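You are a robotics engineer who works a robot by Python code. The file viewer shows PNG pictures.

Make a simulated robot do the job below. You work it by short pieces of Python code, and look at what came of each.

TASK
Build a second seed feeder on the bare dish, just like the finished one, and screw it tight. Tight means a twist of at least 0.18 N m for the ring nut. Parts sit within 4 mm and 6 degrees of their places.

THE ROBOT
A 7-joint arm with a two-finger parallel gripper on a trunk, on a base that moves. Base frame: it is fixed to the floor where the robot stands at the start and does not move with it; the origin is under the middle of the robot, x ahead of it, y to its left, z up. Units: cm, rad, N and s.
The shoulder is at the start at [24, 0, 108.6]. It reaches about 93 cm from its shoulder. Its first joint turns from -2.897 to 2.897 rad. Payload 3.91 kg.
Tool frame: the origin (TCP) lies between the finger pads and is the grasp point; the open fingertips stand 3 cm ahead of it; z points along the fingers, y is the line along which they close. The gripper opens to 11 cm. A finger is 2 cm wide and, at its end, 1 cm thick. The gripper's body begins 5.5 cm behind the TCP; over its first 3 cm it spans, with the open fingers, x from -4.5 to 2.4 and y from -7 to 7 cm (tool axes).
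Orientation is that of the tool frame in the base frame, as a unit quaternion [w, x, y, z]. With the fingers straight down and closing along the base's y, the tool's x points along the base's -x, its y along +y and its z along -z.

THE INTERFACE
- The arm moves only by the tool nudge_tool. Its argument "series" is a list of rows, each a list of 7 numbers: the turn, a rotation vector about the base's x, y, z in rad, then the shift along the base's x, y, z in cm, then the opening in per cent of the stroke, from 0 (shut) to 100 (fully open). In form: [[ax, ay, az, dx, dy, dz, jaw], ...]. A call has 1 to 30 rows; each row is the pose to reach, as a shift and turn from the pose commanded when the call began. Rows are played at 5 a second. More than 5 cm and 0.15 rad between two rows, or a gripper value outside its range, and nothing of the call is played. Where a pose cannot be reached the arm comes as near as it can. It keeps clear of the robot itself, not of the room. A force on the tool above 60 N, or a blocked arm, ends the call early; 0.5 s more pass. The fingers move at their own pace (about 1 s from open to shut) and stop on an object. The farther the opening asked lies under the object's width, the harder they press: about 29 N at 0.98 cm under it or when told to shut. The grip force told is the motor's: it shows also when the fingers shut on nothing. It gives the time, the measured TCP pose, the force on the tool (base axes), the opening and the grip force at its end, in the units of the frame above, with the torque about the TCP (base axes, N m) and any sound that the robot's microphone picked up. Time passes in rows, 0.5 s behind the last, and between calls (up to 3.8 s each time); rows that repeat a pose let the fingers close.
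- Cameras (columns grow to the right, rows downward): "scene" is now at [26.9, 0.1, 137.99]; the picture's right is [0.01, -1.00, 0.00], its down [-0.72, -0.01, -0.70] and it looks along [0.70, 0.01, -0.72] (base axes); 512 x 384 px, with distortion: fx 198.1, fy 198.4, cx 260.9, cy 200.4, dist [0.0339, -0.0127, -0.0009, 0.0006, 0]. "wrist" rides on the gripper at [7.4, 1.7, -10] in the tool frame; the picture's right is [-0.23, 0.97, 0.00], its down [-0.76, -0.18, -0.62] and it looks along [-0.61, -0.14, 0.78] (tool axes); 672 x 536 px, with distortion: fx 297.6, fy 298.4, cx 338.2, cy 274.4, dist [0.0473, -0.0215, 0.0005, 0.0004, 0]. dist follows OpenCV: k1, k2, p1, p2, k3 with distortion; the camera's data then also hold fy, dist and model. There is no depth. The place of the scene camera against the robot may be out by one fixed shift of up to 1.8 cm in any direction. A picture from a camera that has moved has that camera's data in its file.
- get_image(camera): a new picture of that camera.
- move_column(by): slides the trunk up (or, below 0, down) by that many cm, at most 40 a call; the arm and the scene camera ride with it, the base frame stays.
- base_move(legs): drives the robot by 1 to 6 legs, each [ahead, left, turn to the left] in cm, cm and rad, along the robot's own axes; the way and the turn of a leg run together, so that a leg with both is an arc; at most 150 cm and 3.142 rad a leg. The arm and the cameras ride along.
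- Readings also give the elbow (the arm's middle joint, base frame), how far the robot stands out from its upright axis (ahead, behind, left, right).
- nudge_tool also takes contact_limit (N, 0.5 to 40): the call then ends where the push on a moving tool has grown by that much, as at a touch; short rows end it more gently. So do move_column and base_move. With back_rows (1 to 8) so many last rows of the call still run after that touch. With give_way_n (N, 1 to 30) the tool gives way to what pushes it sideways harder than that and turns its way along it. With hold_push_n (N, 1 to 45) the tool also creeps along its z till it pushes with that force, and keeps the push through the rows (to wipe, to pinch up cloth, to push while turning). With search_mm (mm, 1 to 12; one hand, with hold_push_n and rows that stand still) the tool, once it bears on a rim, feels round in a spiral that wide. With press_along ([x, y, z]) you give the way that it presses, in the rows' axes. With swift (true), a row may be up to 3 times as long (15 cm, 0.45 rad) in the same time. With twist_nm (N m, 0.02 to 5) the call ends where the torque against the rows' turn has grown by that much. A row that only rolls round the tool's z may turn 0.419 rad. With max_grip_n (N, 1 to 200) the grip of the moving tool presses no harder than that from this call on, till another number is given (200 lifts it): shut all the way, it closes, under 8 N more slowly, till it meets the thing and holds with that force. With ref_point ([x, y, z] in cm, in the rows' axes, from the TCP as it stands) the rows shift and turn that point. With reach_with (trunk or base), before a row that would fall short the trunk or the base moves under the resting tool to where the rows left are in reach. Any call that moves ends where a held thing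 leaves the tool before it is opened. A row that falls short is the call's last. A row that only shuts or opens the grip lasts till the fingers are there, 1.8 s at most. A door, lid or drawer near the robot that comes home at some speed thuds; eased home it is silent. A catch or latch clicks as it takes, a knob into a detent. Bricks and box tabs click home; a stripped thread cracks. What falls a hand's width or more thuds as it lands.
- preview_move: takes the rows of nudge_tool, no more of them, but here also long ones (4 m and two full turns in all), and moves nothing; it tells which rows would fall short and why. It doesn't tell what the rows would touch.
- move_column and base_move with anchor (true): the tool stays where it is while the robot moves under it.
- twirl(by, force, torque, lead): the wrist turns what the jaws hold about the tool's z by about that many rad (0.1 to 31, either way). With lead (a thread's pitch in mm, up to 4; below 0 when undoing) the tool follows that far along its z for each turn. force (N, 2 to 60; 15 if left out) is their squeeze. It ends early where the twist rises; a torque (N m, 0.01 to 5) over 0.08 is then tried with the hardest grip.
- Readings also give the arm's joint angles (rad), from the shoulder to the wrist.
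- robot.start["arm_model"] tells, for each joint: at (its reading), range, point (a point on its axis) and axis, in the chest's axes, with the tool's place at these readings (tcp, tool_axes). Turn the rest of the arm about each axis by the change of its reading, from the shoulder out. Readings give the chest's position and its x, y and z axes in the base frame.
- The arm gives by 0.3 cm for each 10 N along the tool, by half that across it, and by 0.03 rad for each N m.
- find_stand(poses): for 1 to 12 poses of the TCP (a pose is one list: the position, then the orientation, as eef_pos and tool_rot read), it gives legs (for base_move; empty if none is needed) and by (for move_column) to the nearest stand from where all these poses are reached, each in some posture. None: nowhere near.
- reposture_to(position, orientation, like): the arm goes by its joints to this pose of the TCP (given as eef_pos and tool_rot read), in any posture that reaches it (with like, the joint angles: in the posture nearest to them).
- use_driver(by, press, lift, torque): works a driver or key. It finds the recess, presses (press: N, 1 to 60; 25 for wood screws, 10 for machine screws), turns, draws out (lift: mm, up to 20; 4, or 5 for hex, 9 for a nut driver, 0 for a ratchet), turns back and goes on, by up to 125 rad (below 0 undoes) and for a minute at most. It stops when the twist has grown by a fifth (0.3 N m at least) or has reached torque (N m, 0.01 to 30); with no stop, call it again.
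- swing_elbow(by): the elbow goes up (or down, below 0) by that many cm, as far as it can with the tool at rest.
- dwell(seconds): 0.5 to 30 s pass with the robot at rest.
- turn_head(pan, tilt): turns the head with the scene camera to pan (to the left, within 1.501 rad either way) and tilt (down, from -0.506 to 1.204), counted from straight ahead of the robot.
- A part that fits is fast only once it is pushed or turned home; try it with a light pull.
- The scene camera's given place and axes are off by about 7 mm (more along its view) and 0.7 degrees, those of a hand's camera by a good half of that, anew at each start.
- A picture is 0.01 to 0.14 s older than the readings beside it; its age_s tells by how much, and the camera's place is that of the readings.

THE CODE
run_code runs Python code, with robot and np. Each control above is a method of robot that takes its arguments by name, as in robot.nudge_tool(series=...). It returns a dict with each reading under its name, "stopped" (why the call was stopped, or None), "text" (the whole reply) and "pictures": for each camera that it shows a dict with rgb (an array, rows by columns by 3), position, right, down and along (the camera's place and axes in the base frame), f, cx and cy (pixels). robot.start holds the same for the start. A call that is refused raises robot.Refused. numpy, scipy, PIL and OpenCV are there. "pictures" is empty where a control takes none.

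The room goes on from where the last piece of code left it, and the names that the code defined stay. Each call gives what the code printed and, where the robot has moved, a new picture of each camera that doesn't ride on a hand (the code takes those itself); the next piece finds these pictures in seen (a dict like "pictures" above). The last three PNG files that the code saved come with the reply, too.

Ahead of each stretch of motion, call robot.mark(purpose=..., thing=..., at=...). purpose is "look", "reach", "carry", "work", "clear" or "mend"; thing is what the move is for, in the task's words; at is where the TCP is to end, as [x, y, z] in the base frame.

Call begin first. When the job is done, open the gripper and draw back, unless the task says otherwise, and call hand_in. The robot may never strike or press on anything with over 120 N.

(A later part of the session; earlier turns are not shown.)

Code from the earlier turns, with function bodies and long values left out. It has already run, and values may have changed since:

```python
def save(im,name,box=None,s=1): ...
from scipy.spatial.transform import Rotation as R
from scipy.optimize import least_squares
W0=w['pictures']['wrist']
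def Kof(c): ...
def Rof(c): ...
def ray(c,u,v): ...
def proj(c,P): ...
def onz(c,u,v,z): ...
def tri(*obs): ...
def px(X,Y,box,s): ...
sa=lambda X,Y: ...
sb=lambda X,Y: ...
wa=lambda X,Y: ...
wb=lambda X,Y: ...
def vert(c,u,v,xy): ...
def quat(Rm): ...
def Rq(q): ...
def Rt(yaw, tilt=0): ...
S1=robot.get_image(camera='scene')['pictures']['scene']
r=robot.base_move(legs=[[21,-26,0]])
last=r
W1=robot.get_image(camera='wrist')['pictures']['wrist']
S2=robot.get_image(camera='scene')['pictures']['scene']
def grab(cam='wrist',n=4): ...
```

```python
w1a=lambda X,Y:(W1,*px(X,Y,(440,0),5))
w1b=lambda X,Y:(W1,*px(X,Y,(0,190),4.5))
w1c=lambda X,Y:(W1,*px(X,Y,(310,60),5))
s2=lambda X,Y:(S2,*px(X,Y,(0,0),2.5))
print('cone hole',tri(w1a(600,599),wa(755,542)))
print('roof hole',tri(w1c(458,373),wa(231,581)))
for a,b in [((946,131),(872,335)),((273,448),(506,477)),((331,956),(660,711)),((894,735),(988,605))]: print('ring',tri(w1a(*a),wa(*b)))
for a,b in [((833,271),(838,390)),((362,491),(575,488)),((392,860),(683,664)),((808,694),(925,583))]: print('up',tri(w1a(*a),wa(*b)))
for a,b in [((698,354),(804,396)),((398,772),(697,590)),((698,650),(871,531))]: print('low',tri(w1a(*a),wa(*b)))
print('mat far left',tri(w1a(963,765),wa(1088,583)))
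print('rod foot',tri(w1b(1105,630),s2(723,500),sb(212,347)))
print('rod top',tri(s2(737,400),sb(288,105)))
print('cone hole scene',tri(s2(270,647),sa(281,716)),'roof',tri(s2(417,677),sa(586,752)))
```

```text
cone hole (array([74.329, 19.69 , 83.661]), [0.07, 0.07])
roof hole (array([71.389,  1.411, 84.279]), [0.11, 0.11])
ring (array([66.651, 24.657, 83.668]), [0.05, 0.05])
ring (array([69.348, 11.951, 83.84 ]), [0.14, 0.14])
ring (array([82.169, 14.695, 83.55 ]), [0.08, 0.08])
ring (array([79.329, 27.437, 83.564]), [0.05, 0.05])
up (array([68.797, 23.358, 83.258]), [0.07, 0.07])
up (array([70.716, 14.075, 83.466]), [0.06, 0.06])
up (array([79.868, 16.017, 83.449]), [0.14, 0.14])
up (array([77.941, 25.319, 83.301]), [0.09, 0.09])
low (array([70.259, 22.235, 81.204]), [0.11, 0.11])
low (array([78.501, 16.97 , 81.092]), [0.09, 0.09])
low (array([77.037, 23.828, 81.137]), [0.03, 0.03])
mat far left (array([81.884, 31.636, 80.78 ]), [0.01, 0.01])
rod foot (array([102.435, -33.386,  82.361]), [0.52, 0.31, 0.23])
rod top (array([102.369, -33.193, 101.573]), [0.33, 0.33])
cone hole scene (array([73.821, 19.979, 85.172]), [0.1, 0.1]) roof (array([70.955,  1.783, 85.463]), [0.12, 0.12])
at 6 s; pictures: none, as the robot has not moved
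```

```python
from scipy.spatial.transform import Slerp
from scipy.interpolate import PchipInterpolator
from scipy.ndimage import gaussian_filter1d
cmd={'p':np.array(last['eef_pos'],float),'R':Rq(last['tool_rot']),'j':100.}
def plan(wps,vmax=4.0,wmax=0.13,smooth=1.0,ramp=3):
    """wps: list of (pos,R,jaw); returns rows along a rounded polyline"""
    P=[cmd['p']]+[np.array(w_[0],float) for w_ in wps]; Rs=[cmd['R']]+[w_[1] for w_ in wps]; J=[cmd['j']]+[w_[2] for w_ in wps]
    T=[0]
    for i in range(1,len(P)):
        v=wps[i-1][3] if len(wps[i-1])>3 else vmax
        T.append(T[-1]+max(np.linalg.norm(P[i]-P[i-1])/v,R.from_matrix(Rs[i]@Rs[i-1].T).magnitude()/wmax,1e-3))
    T=np.array(T); n=int(np.ceil(T[-1]))
    t=np.clip(np.arange(-ramp,n+ramp+1)*T[-1]/n,0,T[-1])
    X=np.c_[(Slerp(T,R.from_matrix(Rs))(t)*R.from_matrix(cmd['R']).inv()).as_rotvec(),
            np.array([np.interp(t,T,np.array(P)[:,k]) for k in range(3)]).T-cmd['p'],np.interp(t,T,J)]
    rows=[X[i-ramp+1:i+1].mean(0) for i in range(ramp+1,n+2*ramp)]
    rows=np.array(rows); rows[:,6]=np.clip(rows[:,6],0,100)
    return rows.round(5).tolist()
def brief(r):
    print('stop:',r['stopped'],'| t',r['clock'],'pos',r['eef_pos'],'rot',r['tool_rot'],'F',r['contact_force'],'M',r['moment'],'w',r['width'],'g',r['grasp_force'])
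def go(wps,vmax=4.0,wmax=0.13,ramp=3,full=False,**kw):
    global last
    rows=plan(wps,vmax,wmax,ramp=ramp); assert len(rows)<=30,len(rows)
    r=robot.nudge_tool(series=rows,**kw); last=r
    if r['stopped']:
        cmd.update(p=np.array(r['eef_pos'],float),R=Rq(r['tool_rot']),j=wps[-1][2])
    else: cmd.update(p=np.array(wps[-1][0],float),R=wps[-1][1],j=wps[-1][2])
    if full or r['stopped'] or 'sound' in r['text']: print(r['text'])
    else: brief(r)
    return r
def shot(n=3):
    c=grab('wrist',n); c['tp']=np.array(last['eef_pos'],float); c['tR']=Rq(last['tool_rot']); c['w']=last['width']; c['cp']=cmd['p'].copy(); c['cR']=cmd['R'].copy(); return c
W0.update(tp=np.array(robot.start['eef_pos']),tR=Rq(robot.start['tool_rot']))
W1.update(tp=np.array(last['eef_pos']),tR=Rq(last['tool_rot']))
for c in (W0,W1): print(c['tR'].T@(c['position']-c['tp']),'\n',(c['tR'].T@Rof(c)).T)
for t in [(1,-5.5,3),(-1,-5.5,3),(1,5.5,3),(-1,5.5,3)]: print(t,proj(W1,W1['tp']+W1['tR']@np.array(t)))
print(w1b(1025,226)[1:],w1b(1100,358)[1:],w1c(750,640)[1:],w1c(742,828)[1:])
hub=np.array([74.35,19.7,81.0]); hd=np.radians(57.2); e=np.array([np.cos(hd),np.sin(hd),0])
RP=Rt(57.2-180,-20); print(RP)
tip=hub-7.2*e+[0,0,1.6]; G=tip-3*RP[:,2]
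pre=G-6*RP[:,2]
rows=plan([(pre,RP,25)]); print(len(rows),G,pre)
print(robot.preview_move(series=rows)['text'])
def prev(wps):
    rows=[list(R.from_matrix(w_[1]@cmd['R'].T).as_rotvec())+list(np.array(w_[0])-cmd['p'])+[w_[2]] for w_ in wps]
    print(robot.preview_move(series=[[float(x) for x in r_] for r_ in rows])['text'])
D=np.array([102.8,-33.5,81.3])-hub
prev([(pre,RP,25),(G,RP,25),(G+[0,0,22],RP,25),(G+D+[0,0,24],RP,25),(G+D,RP,25)])
```

```text
[ 7.334  1.745 -9.89 ] 
 [[-0.225  0.974  0.002]
 [-0.761 -0.174 -0.624]
 [-0.608 -0.141  0.781]]
[ 7.413  1.695 -9.88 ] 
 [[-0.226  0.974 -0.   ]
 [-0.761 -0.177 -0.624]
 [-0.608 -0.141  0.781]]
(1, -5.5, 3) [[227.009 236.556]]
(-1, -5.5, 3) [[243.911 267.635]]
(1, 5.5, 3) [[453.594 188.481]]
(-1, 5.5, 3) [[453.041 227.032]]
(227.27777777777777, 239.72222222222223) (243.94444444444446, 269.05555555555554) (459.5, 187.5) (457.9, 225.1)
[[ 0.509  0.841  0.185]
 [ 0.79  -0.542  0.287]
 [ 0.342  0.    -0.94 ]]
19 [69.894 12.785 85.419] [68.782 11.061 91.057]
every row is in reach
would fall short: row 1 (row 1: the arm would meet the robot's body; short by 4.3 cm and 0.332 rad; another posture of the arm reaches the last pose; with reach_with the robot looks for a place from which the rows are in reach)
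at 6 s; pictures: scene
```

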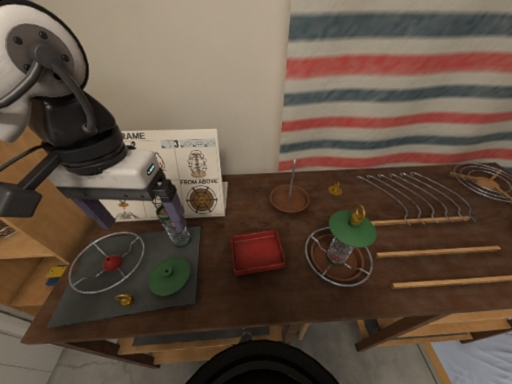

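```python
def rel(w_): return [float(x) for x in list(R.from_matrix(w_[1]@cmd['R'].T).as_rotvec())+list(np.array(w_[0])-cmd['p'])+[w_[2]]]
rest=[(G,RP,25),(G+[0,0,22],RP,25),(G+D+[0,0,24],RP,25),(G+D,RP,25)]
print(robot.preview_move(series=rows+[rel(x) for x in rest])['text'])
full=np.array(rel((pre,RP,25)))
for f in (.2,.4,.6,.7,.8,.9,1):
    q=full*f; q[6]=25
    print(f,robot.preview_move(series=[q.tolist()])['text'])
AM=robot.start['arm_model']
def fk(q,chest):
    T=np.eye(4);pts=[]
    for i in range(7):
        p_=np.array(AM['point'][i]);a=np.array(AM['axis'][i]);a=a/np.linalg.norm(a)
        pts.append(T[:3,:3]@p_+T[:3,3]+chest)
        Q=R.from_rotvec(a*(q[i]-AM['at'][i])).as_matrix();M=np.eye(4);M[:3,:3]=Q;M[:3,3]=p_-Q@p_;T=T@M
    return T[:3,:3]@np.array(AM['tcp'])+T[:3,3]+chest,T[:3,:3]@np.array(AM['tool_axes']).T,pts
def ik(p_,Rm,q0,chest):
    lo,hi=np.array(AM['range']).T
    f=lambda q:np.r_[(fk(q,chest)[0]-p_),30*R.from_matrix(fk(q,chest)[1]@Rm.T).as_rotvec(),.3*(q-q0)]
    return least_squares(f,np.clip(q0,lo+1e-4,hi-1e-4),bounds=(lo,hi)).x
q=np.array(last['joint angles']);ch=np.array(last['chest position'])
for r_ in rows:
    q=ik(cmd['p']+r_[3:6],R.from_rotvec(r_[:3]).as_matrix()@cmd['R'],q,ch); print(q,fk(q,ch)[2][3])
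```

```text
every row is in reach
0.2 every row is in reach
0.4 every row is in reach
0.6 every row is in reach
0.7 every row is in reach
0.8 every row is in reach
0.9 would fall short: row 1 (row 1: the arm would meet the robot's body; short by 0.6 cm and 0.035 rad; another posture of the arm reaches the last pose; with reach_with the robot looks for a place from which the rows are in reach)
1 would fall short: row 1 (row 1: the arm would meet the robot's body; short by 4.3 cm and 0.332 rad; another posture of the arm reaches the last pose; with reach_with the robot looks for a place from which the rows are in reach)
[-1.848  1.774  0.911  2.182 -2.149 -1.963 -0.476] [ 38.128   8.279 117.948]
[-1.841  1.747  0.924  2.191 -2.11  -1.982 -0.389] [ 38.341   8.576 116.964]
[-1.833  1.708  0.944  2.204 -2.051 -2.007 -0.256] [ 38.556   8.935 115.527]
[-1.843  1.69   0.976  2.217 -1.996 -2.007 -0.107] [ 38.233   9.015 114.781]
[-1.853  1.668  1.005  2.23  -1.937 -2.007  0.042] [ 37.921   9.095 113.924]
[-1.862  1.643  1.034  2.242 -1.875 -2.007  0.19 ] [ 37.608   9.167 112.946]
[-1.872  1.614  1.061  2.254 -1.81  -2.007  0.34 ] [ 37.287   9.219 111.838]
[-1.884  1.586  1.089  2.266 -1.743 -2.003  0.491] [ 36.885   9.215 110.727]
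[-1.899  1.56   1.118  2.276 -1.676 -1.991  0.646] [ 36.362   9.14  109.707]
[-1.918  1.537  1.15   2.285 -1.611 -1.971  0.801] [ 35.733   8.997 108.778]
[-1.94   1.517  1.184  2.293 -1.548 -1.943  0.958] [ 35.016   8.795 107.935]
[-1.964  1.499  1.22   2.298 -1.488 -1.909  1.115] [ 34.234   8.54  107.17 ]
[-1.99   1.483  1.257  2.3   -1.432 -1.869  1.271] [ 33.41    8.237 106.474]
[-2.016  1.469  1.295  2.3   -1.379 -1.823  1.426] [ 32.566   7.895 105.838]
[-2.043  1.456  1.334  2.296 -1.331 -1.772  1.582] [ 31.726   7.522 105.253]
[-2.069  1.445  1.372  2.289 -1.289 -1.718  1.736] [ 30.91    7.13  104.717]
[-2.094  1.435  1.411  2.277 -1.252 -1.661  1.891] [ 30.14    6.731 104.224]
[-2.109  1.428  1.436  2.267 -1.23  -1.622  1.994] [ 29.663   6.467 103.912]
[-2.117  1.425  1.448  2.261 -1.221 -1.602  2.046] [ 29.437   6.337 103.759]
at 6 s; pictures: scene
```

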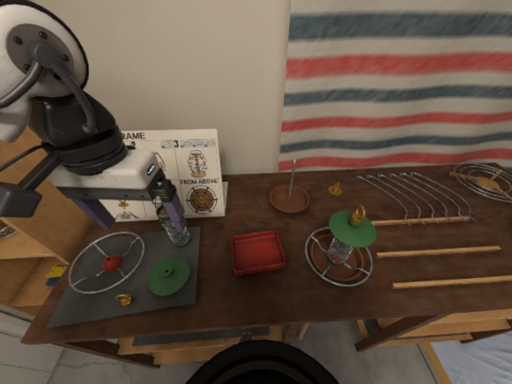

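```python
robot.mark(purpose='reach',thing='perch ring of the seed feeder',at=G.round(1).tolist())
go([(pre,RP,25)],full=True)
W2=shot()
save(W2['rgb'],'a.png',None,2)
```

```text
clock: 11.7
eef_pos: [68.77, 11.0, 90.81]
tool_rot: [-0.083, 0.864, 0.471, 0.154]
contact_force: [-0.1, -0.6, -0.2]
moment: [-0.03, -0.01, 0.0]
width: 2.91
grasp_force: 0.1
joint angles: [-2.059, 1.131, 1.295, 2.265, -1.052, -1.868, 2.169]
elbow: [32.52, 4.79, 94.08]
joints allow a turn about the tool's z of: [0.0, -5.236]
trunk travel left (down, up): [-60.1, 8.2]
robot x, y, heading: [20.96, -25.98, 0.002]
stands out: [53.3, 34.0, 40.9, 34.0]
chest position: [34.98, -25.99, 108.54]
chest axes: [[1.0, 0.0, 0.0], [0.0, 1.0, 0.0], [0.0, 0.0, 1.0]]
head pan, tilt: [0.052, 0.799]
at 12 s; pictures: scene, a.png
```

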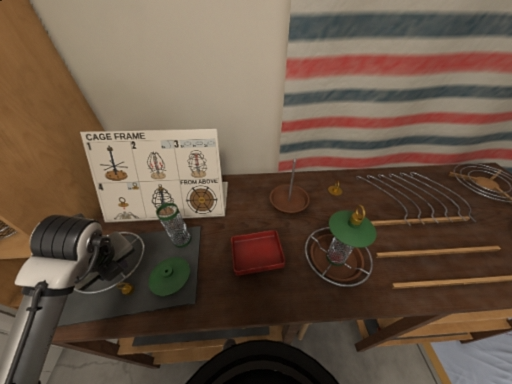

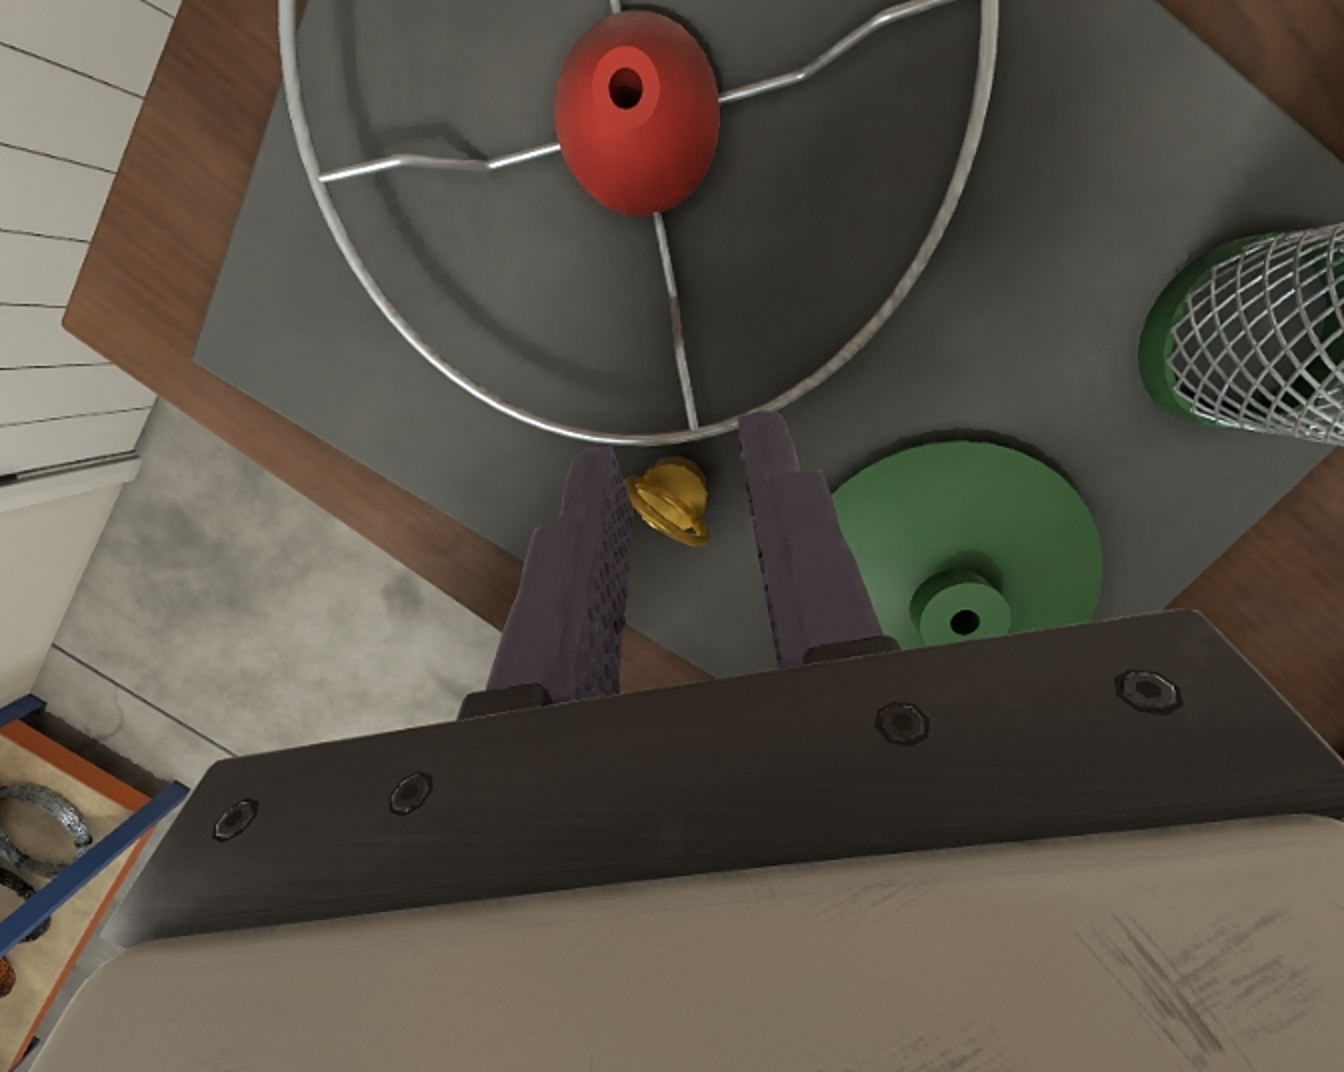

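```python
print(quat(RP))
c=W2; print(c['tR'].T@(c['position']-c['tp']),'\n',(c['tR'].T@Rof(c)).T)
save(W2['rgb'],'a.png',(130,0,330,130),6)
save(W2['rgb'],'b.png',(310,0,510,130),6)
save(W2['rgb'],'c.png',(270,130,520,340),5)
```

```text
[np.float64(-0.08312396879538346), np.float64(0.8646444412142023), np.float64(0.4714194530037281), np.float64(0.15246014370565808)]
[  7.453   1.676 -10.087] 
 [[-0.226  0.974  0.001]
 [-0.762 -0.176 -0.623]
 [-0.607 -0.142  0.782]]
at 12 s; pictures: a.png, b.png, c.png
```

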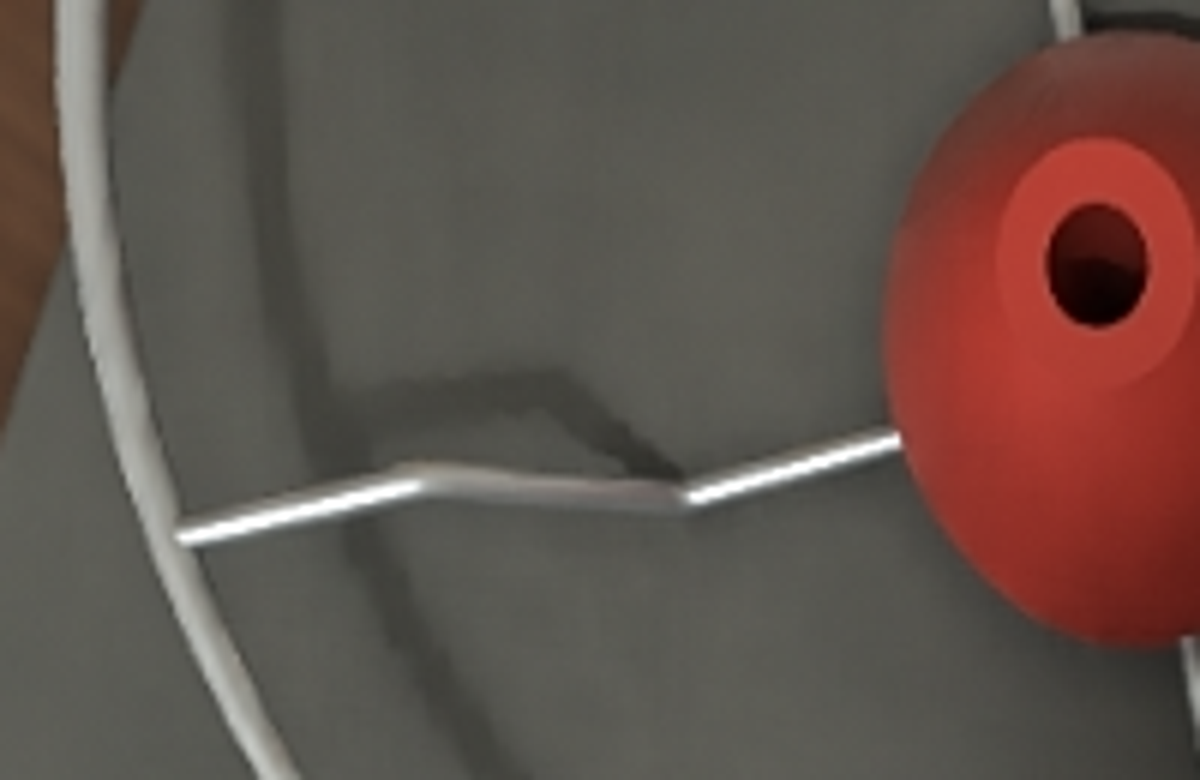

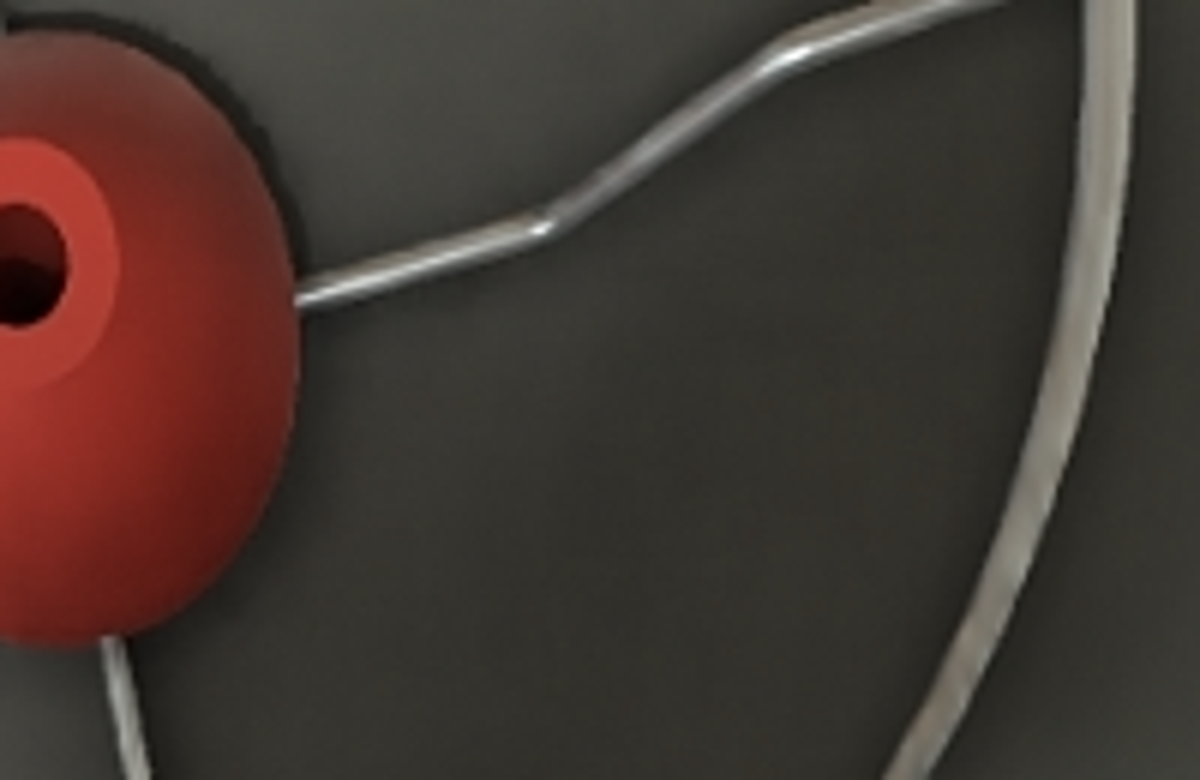

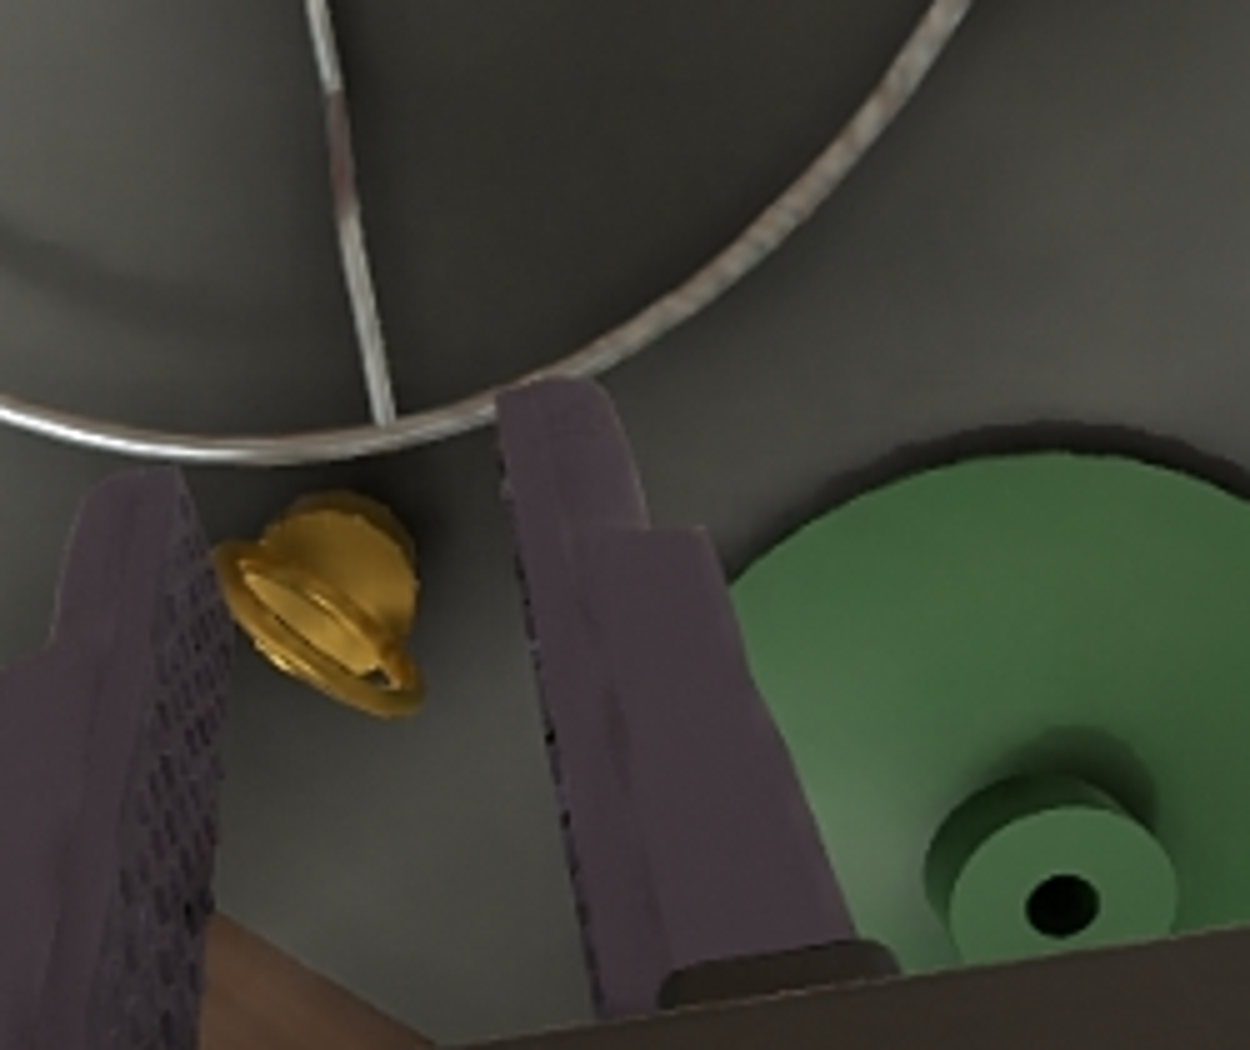

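```python
w2a=lambda X,Y:(W2,*px(X,Y,(130,0),6))
w2b=lambda X,Y:(W2,*px(X,Y,(310,0),6))
w2c=lambda X,Y:(W2,*px(X,Y,(270,130),5))
w2=lambda X,Y:(W2,*px(X,Y,(0,0),2))
CT0=np.array([7.4,1.7,-10.]); CR0=R.from_matrix([c['tR'].T@Rof(c) for c in (W0,W1,W2)]).mean().as_matrix()
def toolpose(c):
    R2=Rof(c)@CR0.T; Rm=R.from_matrix([R2,c['tR']]).mean().as_matrix()
    return (c['tp']+c['position']-Rm@CT0)/2,Rm
def mk(c,m,d=np.zeros(6),tool=False):
    p_,Rm=(np.zeros(3),np.eye(3)) if tool else toolpose(c)
    p_=p_+d[:3];Rm=R.from_rotvec(d[3:]).as_matrix()@Rm
    Rc=Rm@R.from_rotvec(m[3:]).as_matrix()@CR0
    o=dict(c);o.update(position=p_+Rm@(CT0+m[:3]),right=Rc[:,0],down=Rc[:,1],along=Rc[:,2],P=p_,RR=Rm);return o
# perch points: (kind,k) k: spoke index, angle=yaw+90k
def ppt(g,kind,k):
    r_,h_={'ring':(g[0],g[1]),'up':(g[2],g[3]),'low':(g[4],.15),'hole':(0,g[5])}[kind]
    return np.array([r_*np.cos(k*np.pi/2),r_*np.sin(k*np.pi/2),h_])
PO=[(('hole',0),[w1a(600,599),wa(755,542),w2a(1097,265)]),
(('ring',1),[w1a(948,128),wa(872,335),w2a(160,541)]),(('ring',2),[w1a(273,448),wa(506,477),w2c(388,434)]),(('ring',3),[w1a(331,956),wa(660,711)]),(('ring',0),[w1a(894,735),wa(988,605)]),
(('up',1),[w1a(833,271),wa(838,390),w2a(422,479)]),(('up',2),[w1a(362,491),wa(575,488)]),(('up',3),[w1a(392,860),wa(683,664),w2b(785,54)]),(('up',0),[w1a(808,694),wa(925,583)]),
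(('low',1),[w1a(698,354),wa(804,396),w2a(688,497)]),(('low',3),[w1a(398,772),wa(697,590),w2b(543,224)]),(('low',0),[w1a(698,650),wa(871,531)]),(('low',2),[wa(624,463),w2c(332,92)])]
FP={'roof':[w1c(458,373),wa(231,581),w2c(1062,906)],'matNL':[wa(887,14),w2(192,358)],'matFL':[w1a(963,765),wa(1088,583)]}
FING=[((1,-5.49),w1b(1025,226)),((-1,-5.49),w1b(1100,358)),((1,5.49),w1c(750,640)),((-1,5.49),w1c(742,828)),((1,-1.455),w2c(177,466)),((-1,-1.455),w2c(238,628)),((1,1.455),w2c(496,394))]
cams=[W0,W1,W2]
def idx(c): return [i for i,q in enumerate(cams) if q is c][0]
def res(x):
    m=x[:6];d=x[6:24].reshape(3,6);cen=x[24:27];yaw=x[27];g=x[28:34];fw,fz,fo=x[34:37];fp=x[37:].reshape(-1,3)
    C=[mk(c,m,d[i]) for i,c in enumerate(cams)];Ct=mk(W2,m,tool=True);out=[]
    Rz=R.from_euler('z',yaw).as_matrix()
    for (kind,k),ob in PO:
        for c,u,v in ob: out+=list((proj(C[idx(c)],cen+Rz@ppt(g,kind,k))[0]-[u,v])/(.3 if kind=='hole' else .6))
    for j,(n,ob) in enumerate(FP.items()):
        for c,u,v in ob: out+=list((proj(C[idx(c)],fp[j])[0]-[u,v])/(.3 if n=='roof' else .7))
        if 'mat' in n: out.append((fp[j][2]-cen[2])/.05)
    for (sx,y),(c,u,v) in FING: out+=list((proj(Ct,[sx*fw,y+np.sign(y)*fo,fz])[0]-[u,v])/.8)
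    out+=list(m/[.25,.25,.25,.005,.005,.005]);out+=list((d/np.array([[.2,.2,.07,.0015,.0015,.003],[.06]*3+[.0015]*3,[.06]*3+[.0015]*3])).ravel())
    out+=[(fw-1)/.1,(fz-3)/.1,fo/.1]
    return np.array(out)
x0=np.r_[np.zeros(24),hub,hd,9.2,2.6,6.65,2.35,4.85,2.65,1,3,0,[71.4,1.4,84.3],[57,26,81],[82,31.6,81]]
s=least_squares(res,x0);x=s.x;sd=np.sqrt(np.diag(np.linalg.inv(s.jac.T@s.jac)))
print('rms',np.sqrt(np.mean(s.fun**2)));print('mount',x[:6],sd[:6]);print(x[6:24].reshape(3,6));print('hub',x[24:27],sd[24:27],np.degrees(x[27]));print('g',x[28:34],'fing',x[34:37]);print(x[37:].reshape(-1,3))
MOUNT=x[:6].copy();PG=x[28:34].copy();xb=x.copy()
C2=mk(W2,MOUNT,x[18:24]);z0=x[26]
print('hole dia',np.linalg.norm(onz(C2,*w2a(1046,265)[1:],z0+PG[5])-onz(C2,*w2a(1149,265)[1:],z0+PG[5])),'cone dia',np.linalg.norm(onz(C2,*w2a(884,330)[1:],z0+.3)-onz(C2,*w2b(300,345)[1:],z0+.3)),
'spoke',np.linalg.norm(onz(C2,*w2c(368,405)[1:],z0+2.5)-onz(C2,*w2c(394,400)[1:],z0+2.5)),'ring',np.linalg.norm(onz(C2,*w2b(1083,60)[1:],z0+2.6)-onz(C2,*w2b(1136,60)[1:],z0+2.6)))
```

```text
rms 0.5515112760649569
mount [-0.008 -0.141  0.243 -0.005 -0.002  0.007] [0.061 0.037 0.114 0.002 0.002 0.003]
[[ 0.077  0.093  0.002  0.001 -0.    -0.002]
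 [-0.002 -0.005 -0.001 -0.     0.     0.   ]
 [-0.005 -0.003 -0.001 -0.     0.     0.   ]]
hub [74.528 19.584 80.847] [0.066 0.073 0.171] 56.7119834660559
g [9.205 2.738 6.679 2.404 4.918 2.736] fing [0.964 2.956 0.082]
[[71.456  1.327 83.979]
 [58.007 26.542 80.808]
 [82.131 31.464 80.846]]
hole dia 0.9158082028378295 cone dia 5.024258790323167 spoke 0.3363531949393113 ring 0.42575663822511045
at 12 s; pictures: none, as the robot has not moved
```

```python
hub=xb[24:27].copy(); hd=xb[27]; e=np.array([np.cos(hd),np.sin(hd),0])
RP=Rt(np.degrees(hd)-180,-20)
tip=hub-7.25*e+[0,0,1.65]; G=tip-3*RP[:,2]
off=cmd['p']-C2['P']; print(off)
robot.mark(purpose='reach',thing='perch ring of the seed feeder',at=G.round(1).tolist())
r=go([(G+off,RP,18)],vmax=1.0,contact_limit=5)
W3=shot()
if not r['stopped']:
    last=robot.nudge_tool(series=[[0,0,0,0,0,0,0]]*2); cmd['j']=0; brief(last)
    W4=shot(); save(W4['rgb'],'b.png',None,2)
save(W3['rgb'],'a.png',None,2)
```

```text
[0.022 0.045 0.199]
stop: None | t 15.2 pos [70.04, 12.62, 85.38] rot [-0.081, 0.866, 0.47, 0.151] F [-0.6, -0.1, 0.7] M [-0.02, -0.02, -0.01] w 1.91 g 0.1
stop: None | t 16.0 pos [70.05, 12.61, 85.38] rot [-0.081, 0.866, 0.47, 0.151] F [0.3, 0.0, -0.3] M [0.01, -0.01, -0.04] w 0.27 g 28.9
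at 16 s; pictures: scene, b.png, a.png
```

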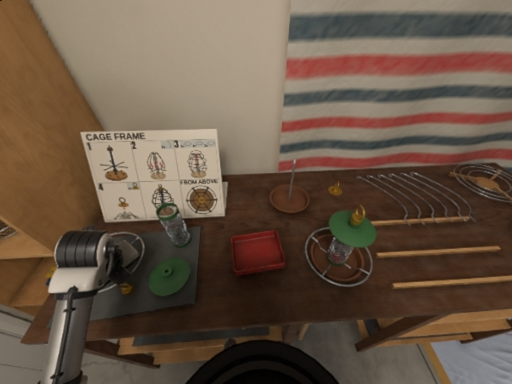

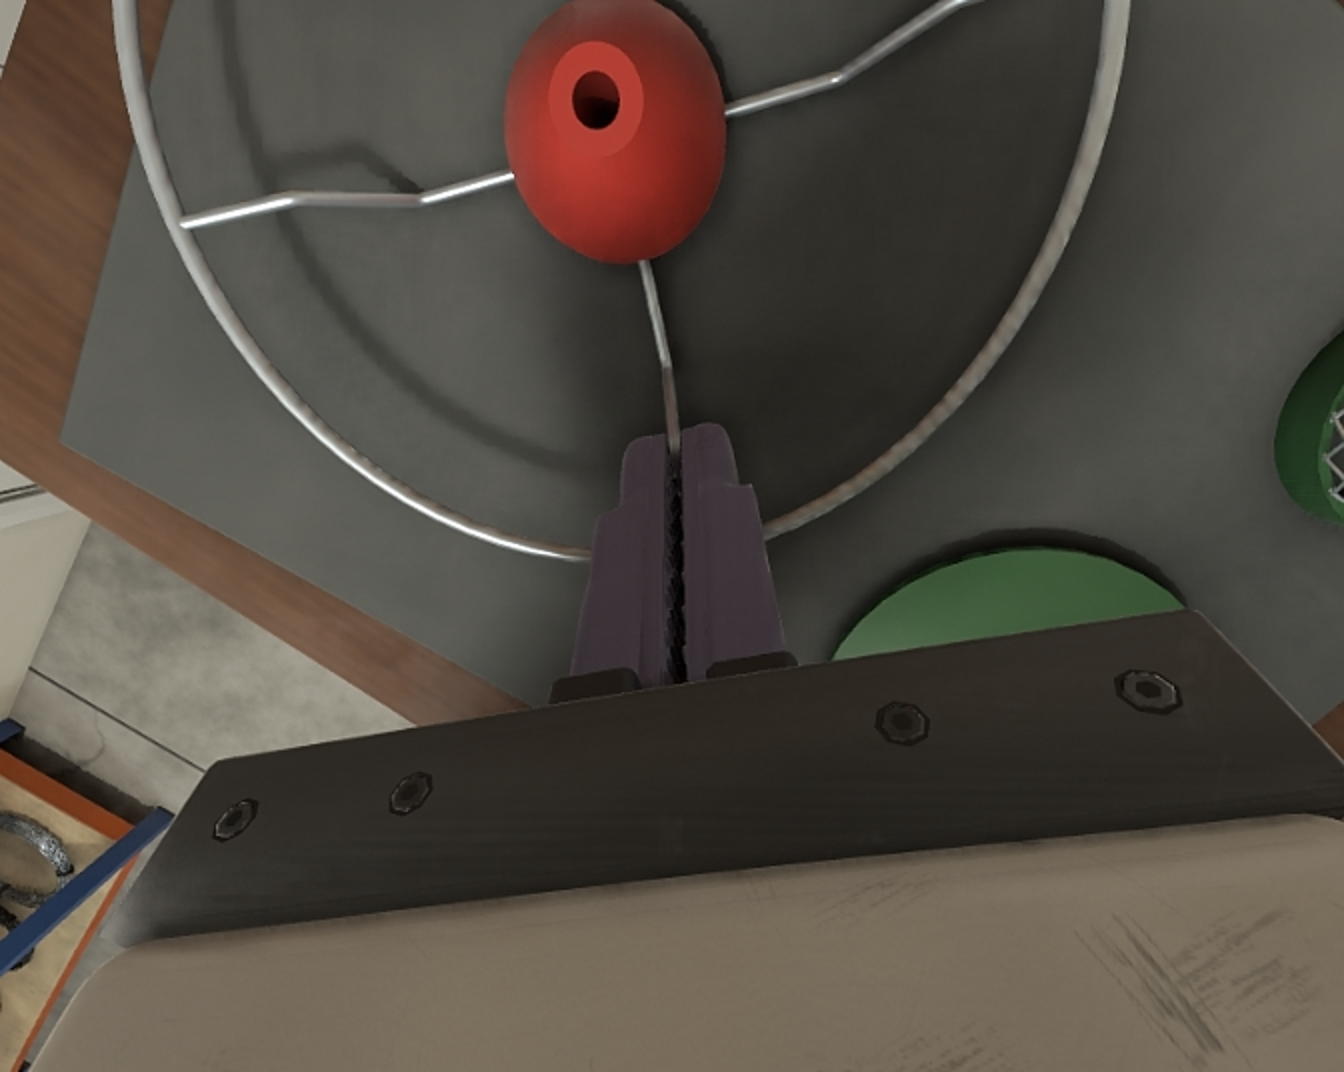

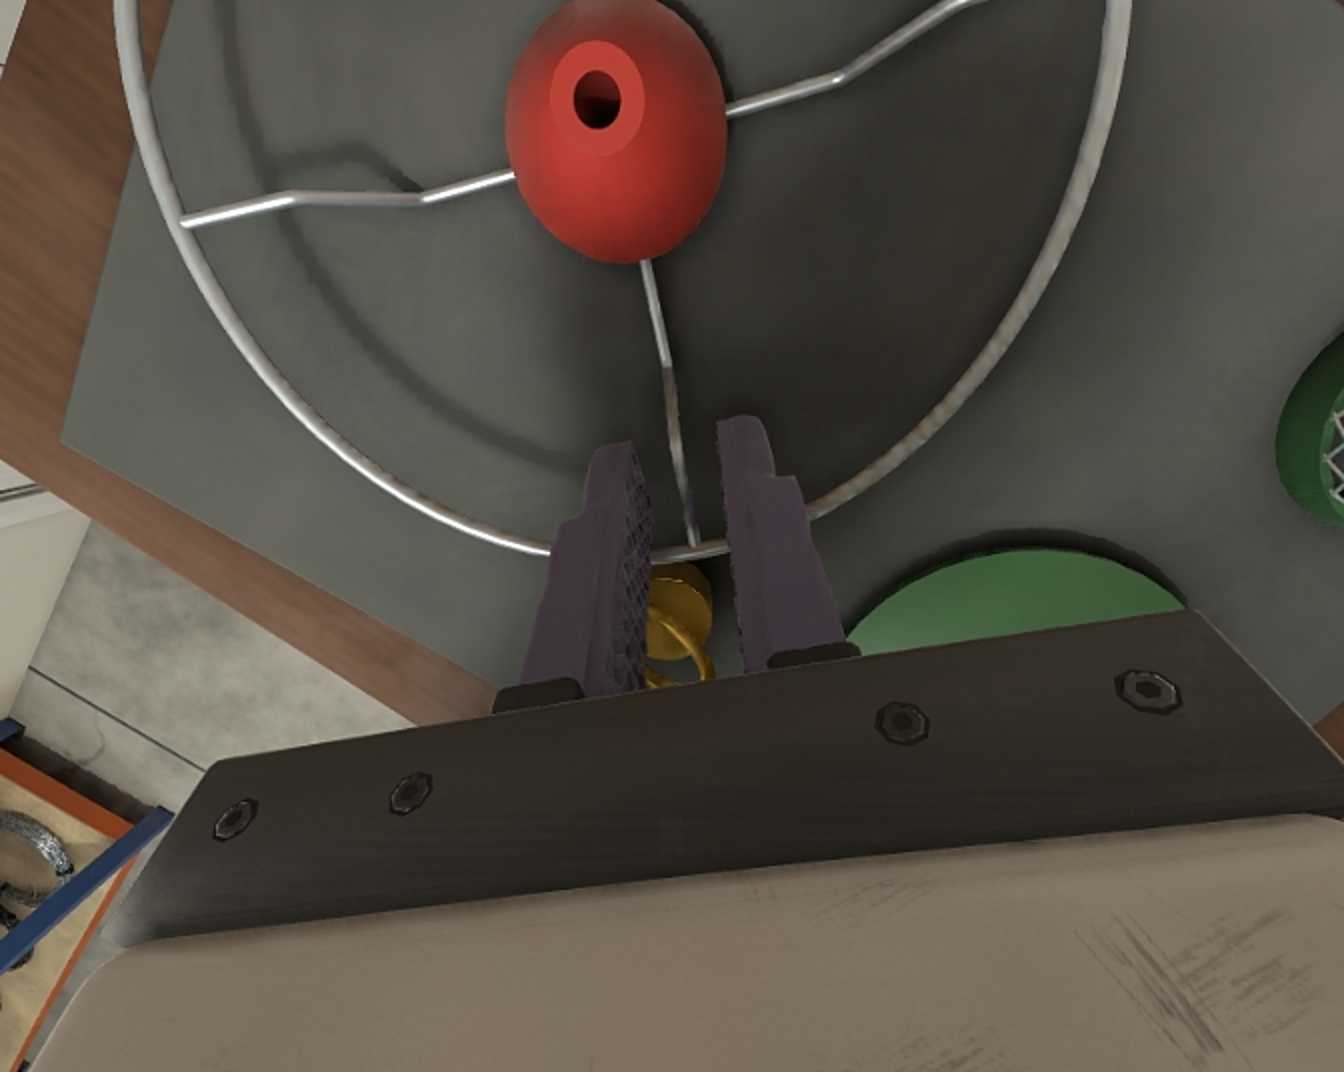

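```python
robot.mark(purpose='carry',thing='perch ring onto the rod of the bare dish',at=[98.5,-40.5,86.5])
last=robot.move_column(by=7.5); print(last['text']); cmd['p']=cmd['p']+[0,0,7.5]
W5=shot(); save(W5['rgb'],'a.png',None,2)
```

```text
clock: 17.5
eef_pos: [70.04, 12.71, 92.87]
tool_rot: [-0.081, 0.866, 0.47, 0.151]
contact_force: [1.1, -0.4, -1.7]
moment: [-0.05, 0.02, 0.0]
width: 0.27
grasp_force: 28.7
joint angles: [-2.047, 0.941, 1.332, 2.189, -0.843, -1.868, 2.318]
elbow: [34.57, 2.05, 95.33]
trunk travel left (down, up): [-67.6, 0.7]
robot x, y, heading: [20.96, -25.98, 0.002]
stands out: [54.6, 34.0, 42.6, 34.0]
chest position: [34.94, -25.98, 116.21]
chest axes: [[1.0, 0.0, -0.0002], [0.0, 1.0, -0.0001], [0.0002, 0.0001, 1.0]]
head pan, tilt: [0.052, 0.799]
at 17 s; pictures: scene, a.png
```

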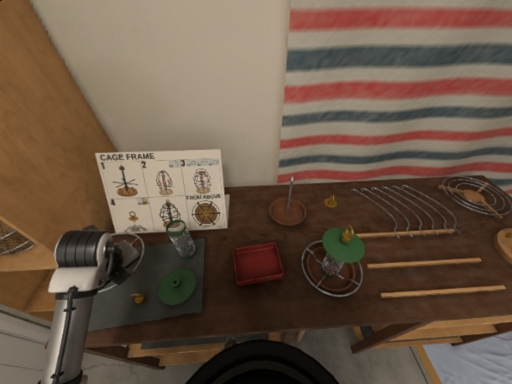

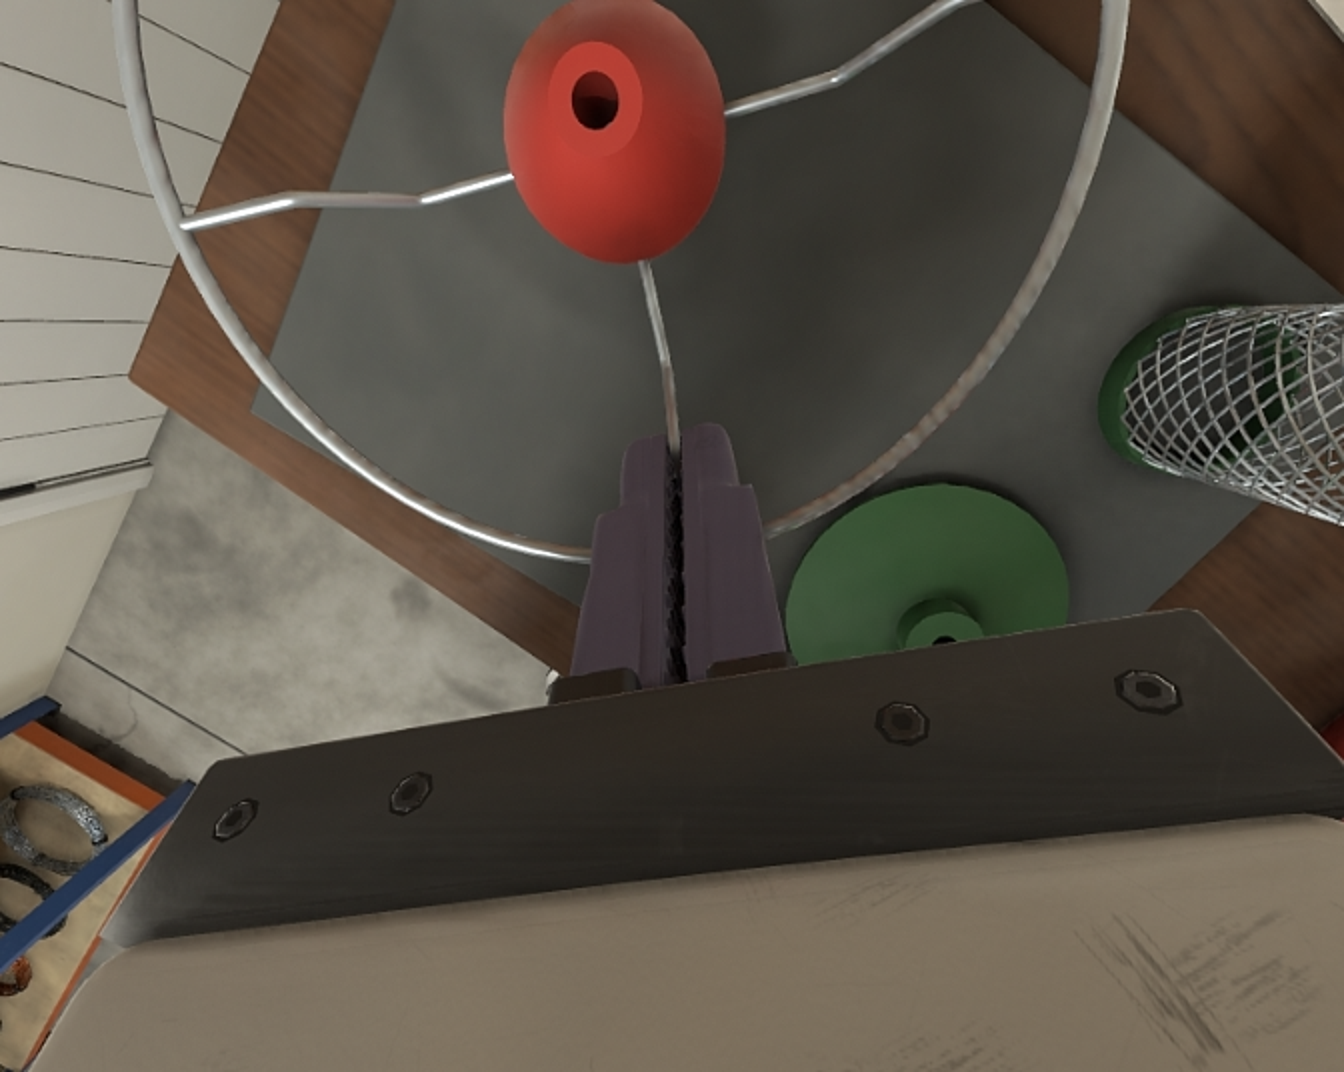

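```python
S3=grab('scene')
save(S3['rgb'],'a.png',(80,130,400,320),4)
s3=lambda u,v:(S3,u,v)
print('card TL',tri(sa(80,113),s3(95,153)),'TR',tri(sa(738,85),s3(220,149),s2(541,322)))
C1=mk(W1,MOUNT,xb[12:18]);C0=mk(W0,MOUNT,xb[6:12])
print('rod foot',onz(C1,*w1b(1105,630)[1:],81.2),onz(C1,*w1b(1105,630)[1:],81.5))
for a,b in [((146,221),(84,301)),((238,241),(175,311)),((345,225),(285,273)),((652,320),(598,342)),((674,375),(616,408))]:
    print('fin spoke',tri((C1,*w1b(*a)[1:]),(C0,*wb(*b)[1:])))
print('fin nut top',tri(s2(902,514),sb(722,252)),'finial',tri(s2(845,455),sb(447,240)))
C4=mk(W4,MOUNT); print(C4['P'],cmd['p']-[0,0,7.5])
HT=C4['RR'].T@(hub-C4['P']); print('hub in tool',HT, proj(C4,hub+[0,0,PG[5]]))
def Rh(h): return Rt(h-180,-20)
def hp(H,h): return np.array(H)-Rh(h)@HT+off
wps=[(hp([74,18,100],57),Rh(56.7),0),(hp([78,-14,104],70),Rh(70),0),(hp([88,-30,104],80),Rh(80),0)]
rows=plan(wps,vmax=3.5,ramp=4);print(len(rows))
print(robot.preview_move(series=rows+[rel((hp([103,-33.5,103],80),Rh(80),0)),rel((hp([103,-33.5,81.5],80),Rh(80),0))])['text'])
Ct=mk(W2,MOUNT,tool=True)
for H in ([88,-30,104],[98.5,-32,102.5]):
    print([proj(Ct,Rh(80).T@(np.array(P)-hp(H,80)+off)) for P in ([103,-33.5,100.3],[103,-33.5,81.3])])
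```

```text
card TL (array([104.077,  34.034, 107.796]), [0.23, 0.23]) TR (array([108.893,  -7.656, 107.962]), [0.28, 0.2, 0.13])
rod foot [102.49  -33.944  81.2  ] [102.187 -33.729  81.5  ]
fin spoke (array([ 73.477, -54.411,  83.367]), [0.07, 0.07])
fin spoke (array([ 74.989, -52.537,  83.007]), [0.07, 0.07])
fin spoke (array([ 76.11 , -51.036,  80.811]), [0.06, 0.06])
fin spoke (array([ 82.322, -43.271,  80.792]), [0.01, 0.01])
fin spoke (array([ 83.58 , -41.984,  83.012]), [0.03, 0.03])
fin nut top (array([ 78.768, -45.76 , 105.692]), [0.06, 0.06]) finial (array([109.48 , -52.118,  87.204]), [0.45, 0.45])
[70.058 12.614 85.384] [70.008 12.712 85.515]
hub in tool [ 6.251 -0.072  7.076] [[296.135  51.166]]
22
every row is in reach
[array([[611.43 ,  28.262]]), array([[477.928, 103.73 ]])]
[array([[405.403,  75.467]]), array([[382.168, 126.25 ]])]
at 17 s; pictures: scene, a.png
```

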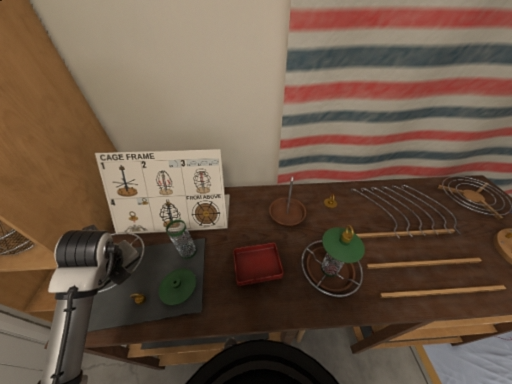

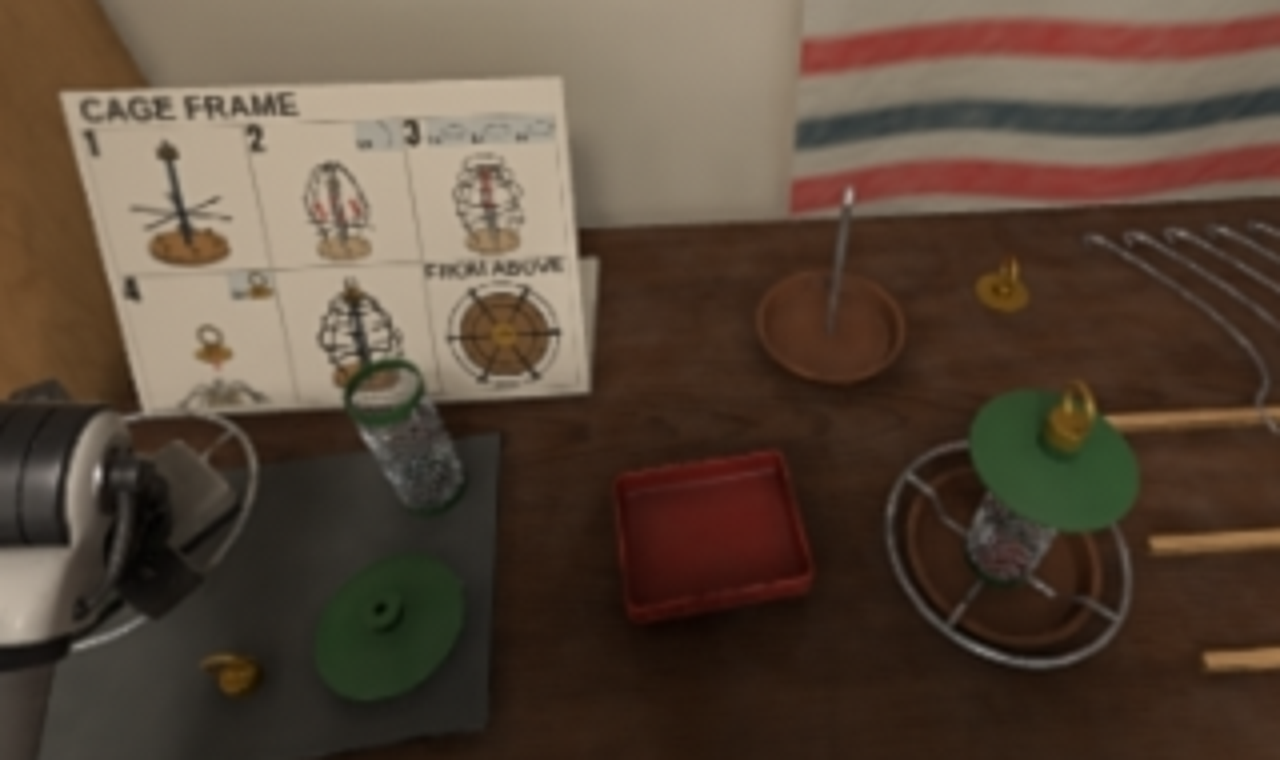

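```python
go([(hp([74.5,18,101.5],56.7),Rh(56.7),0),(hp([92,-28,104],80),Rh(80),0)],vmax=3.5,ramp=4,full=True)
W6=shot(); save(W6['rgb'],'a.png',None,2)
```

```text
clock: 22.3
eef_pos: [90.61, -36.22, 108.45]
tool_rot: [-0.109, 0.756, 0.632, 0.133]
contact_force: [0.3, 0.2, -0.4]
moment: [-0.12, 0.02, -0.01]
width: 0.27
grasp_force: 29.2
joint angles: [-0.597, 1.916, 1.522, 1.85, -1.747, -1.824, 0.511]
elbow: [74.93, -10.03, 128.34]
joints allow a turn about the tool's z of: [2.443, -3.491]
trunk travel left (down, up): [-67.6, 0.7]
robot x, y, heading: [20.96, -25.98, 0.002]
stands out: [75.2, 34.0, 34.0, 34.0]
chest position: [34.93, -25.92, 115.99]
chest axes: [[1.0, 0.0, -0.0001], [0.0, 1.0, 0.0], [0.0001, 0.0, 1.0]]
head pan, tilt: [0.052, 0.799]
at 22 s; pictures: scene, a.png
```

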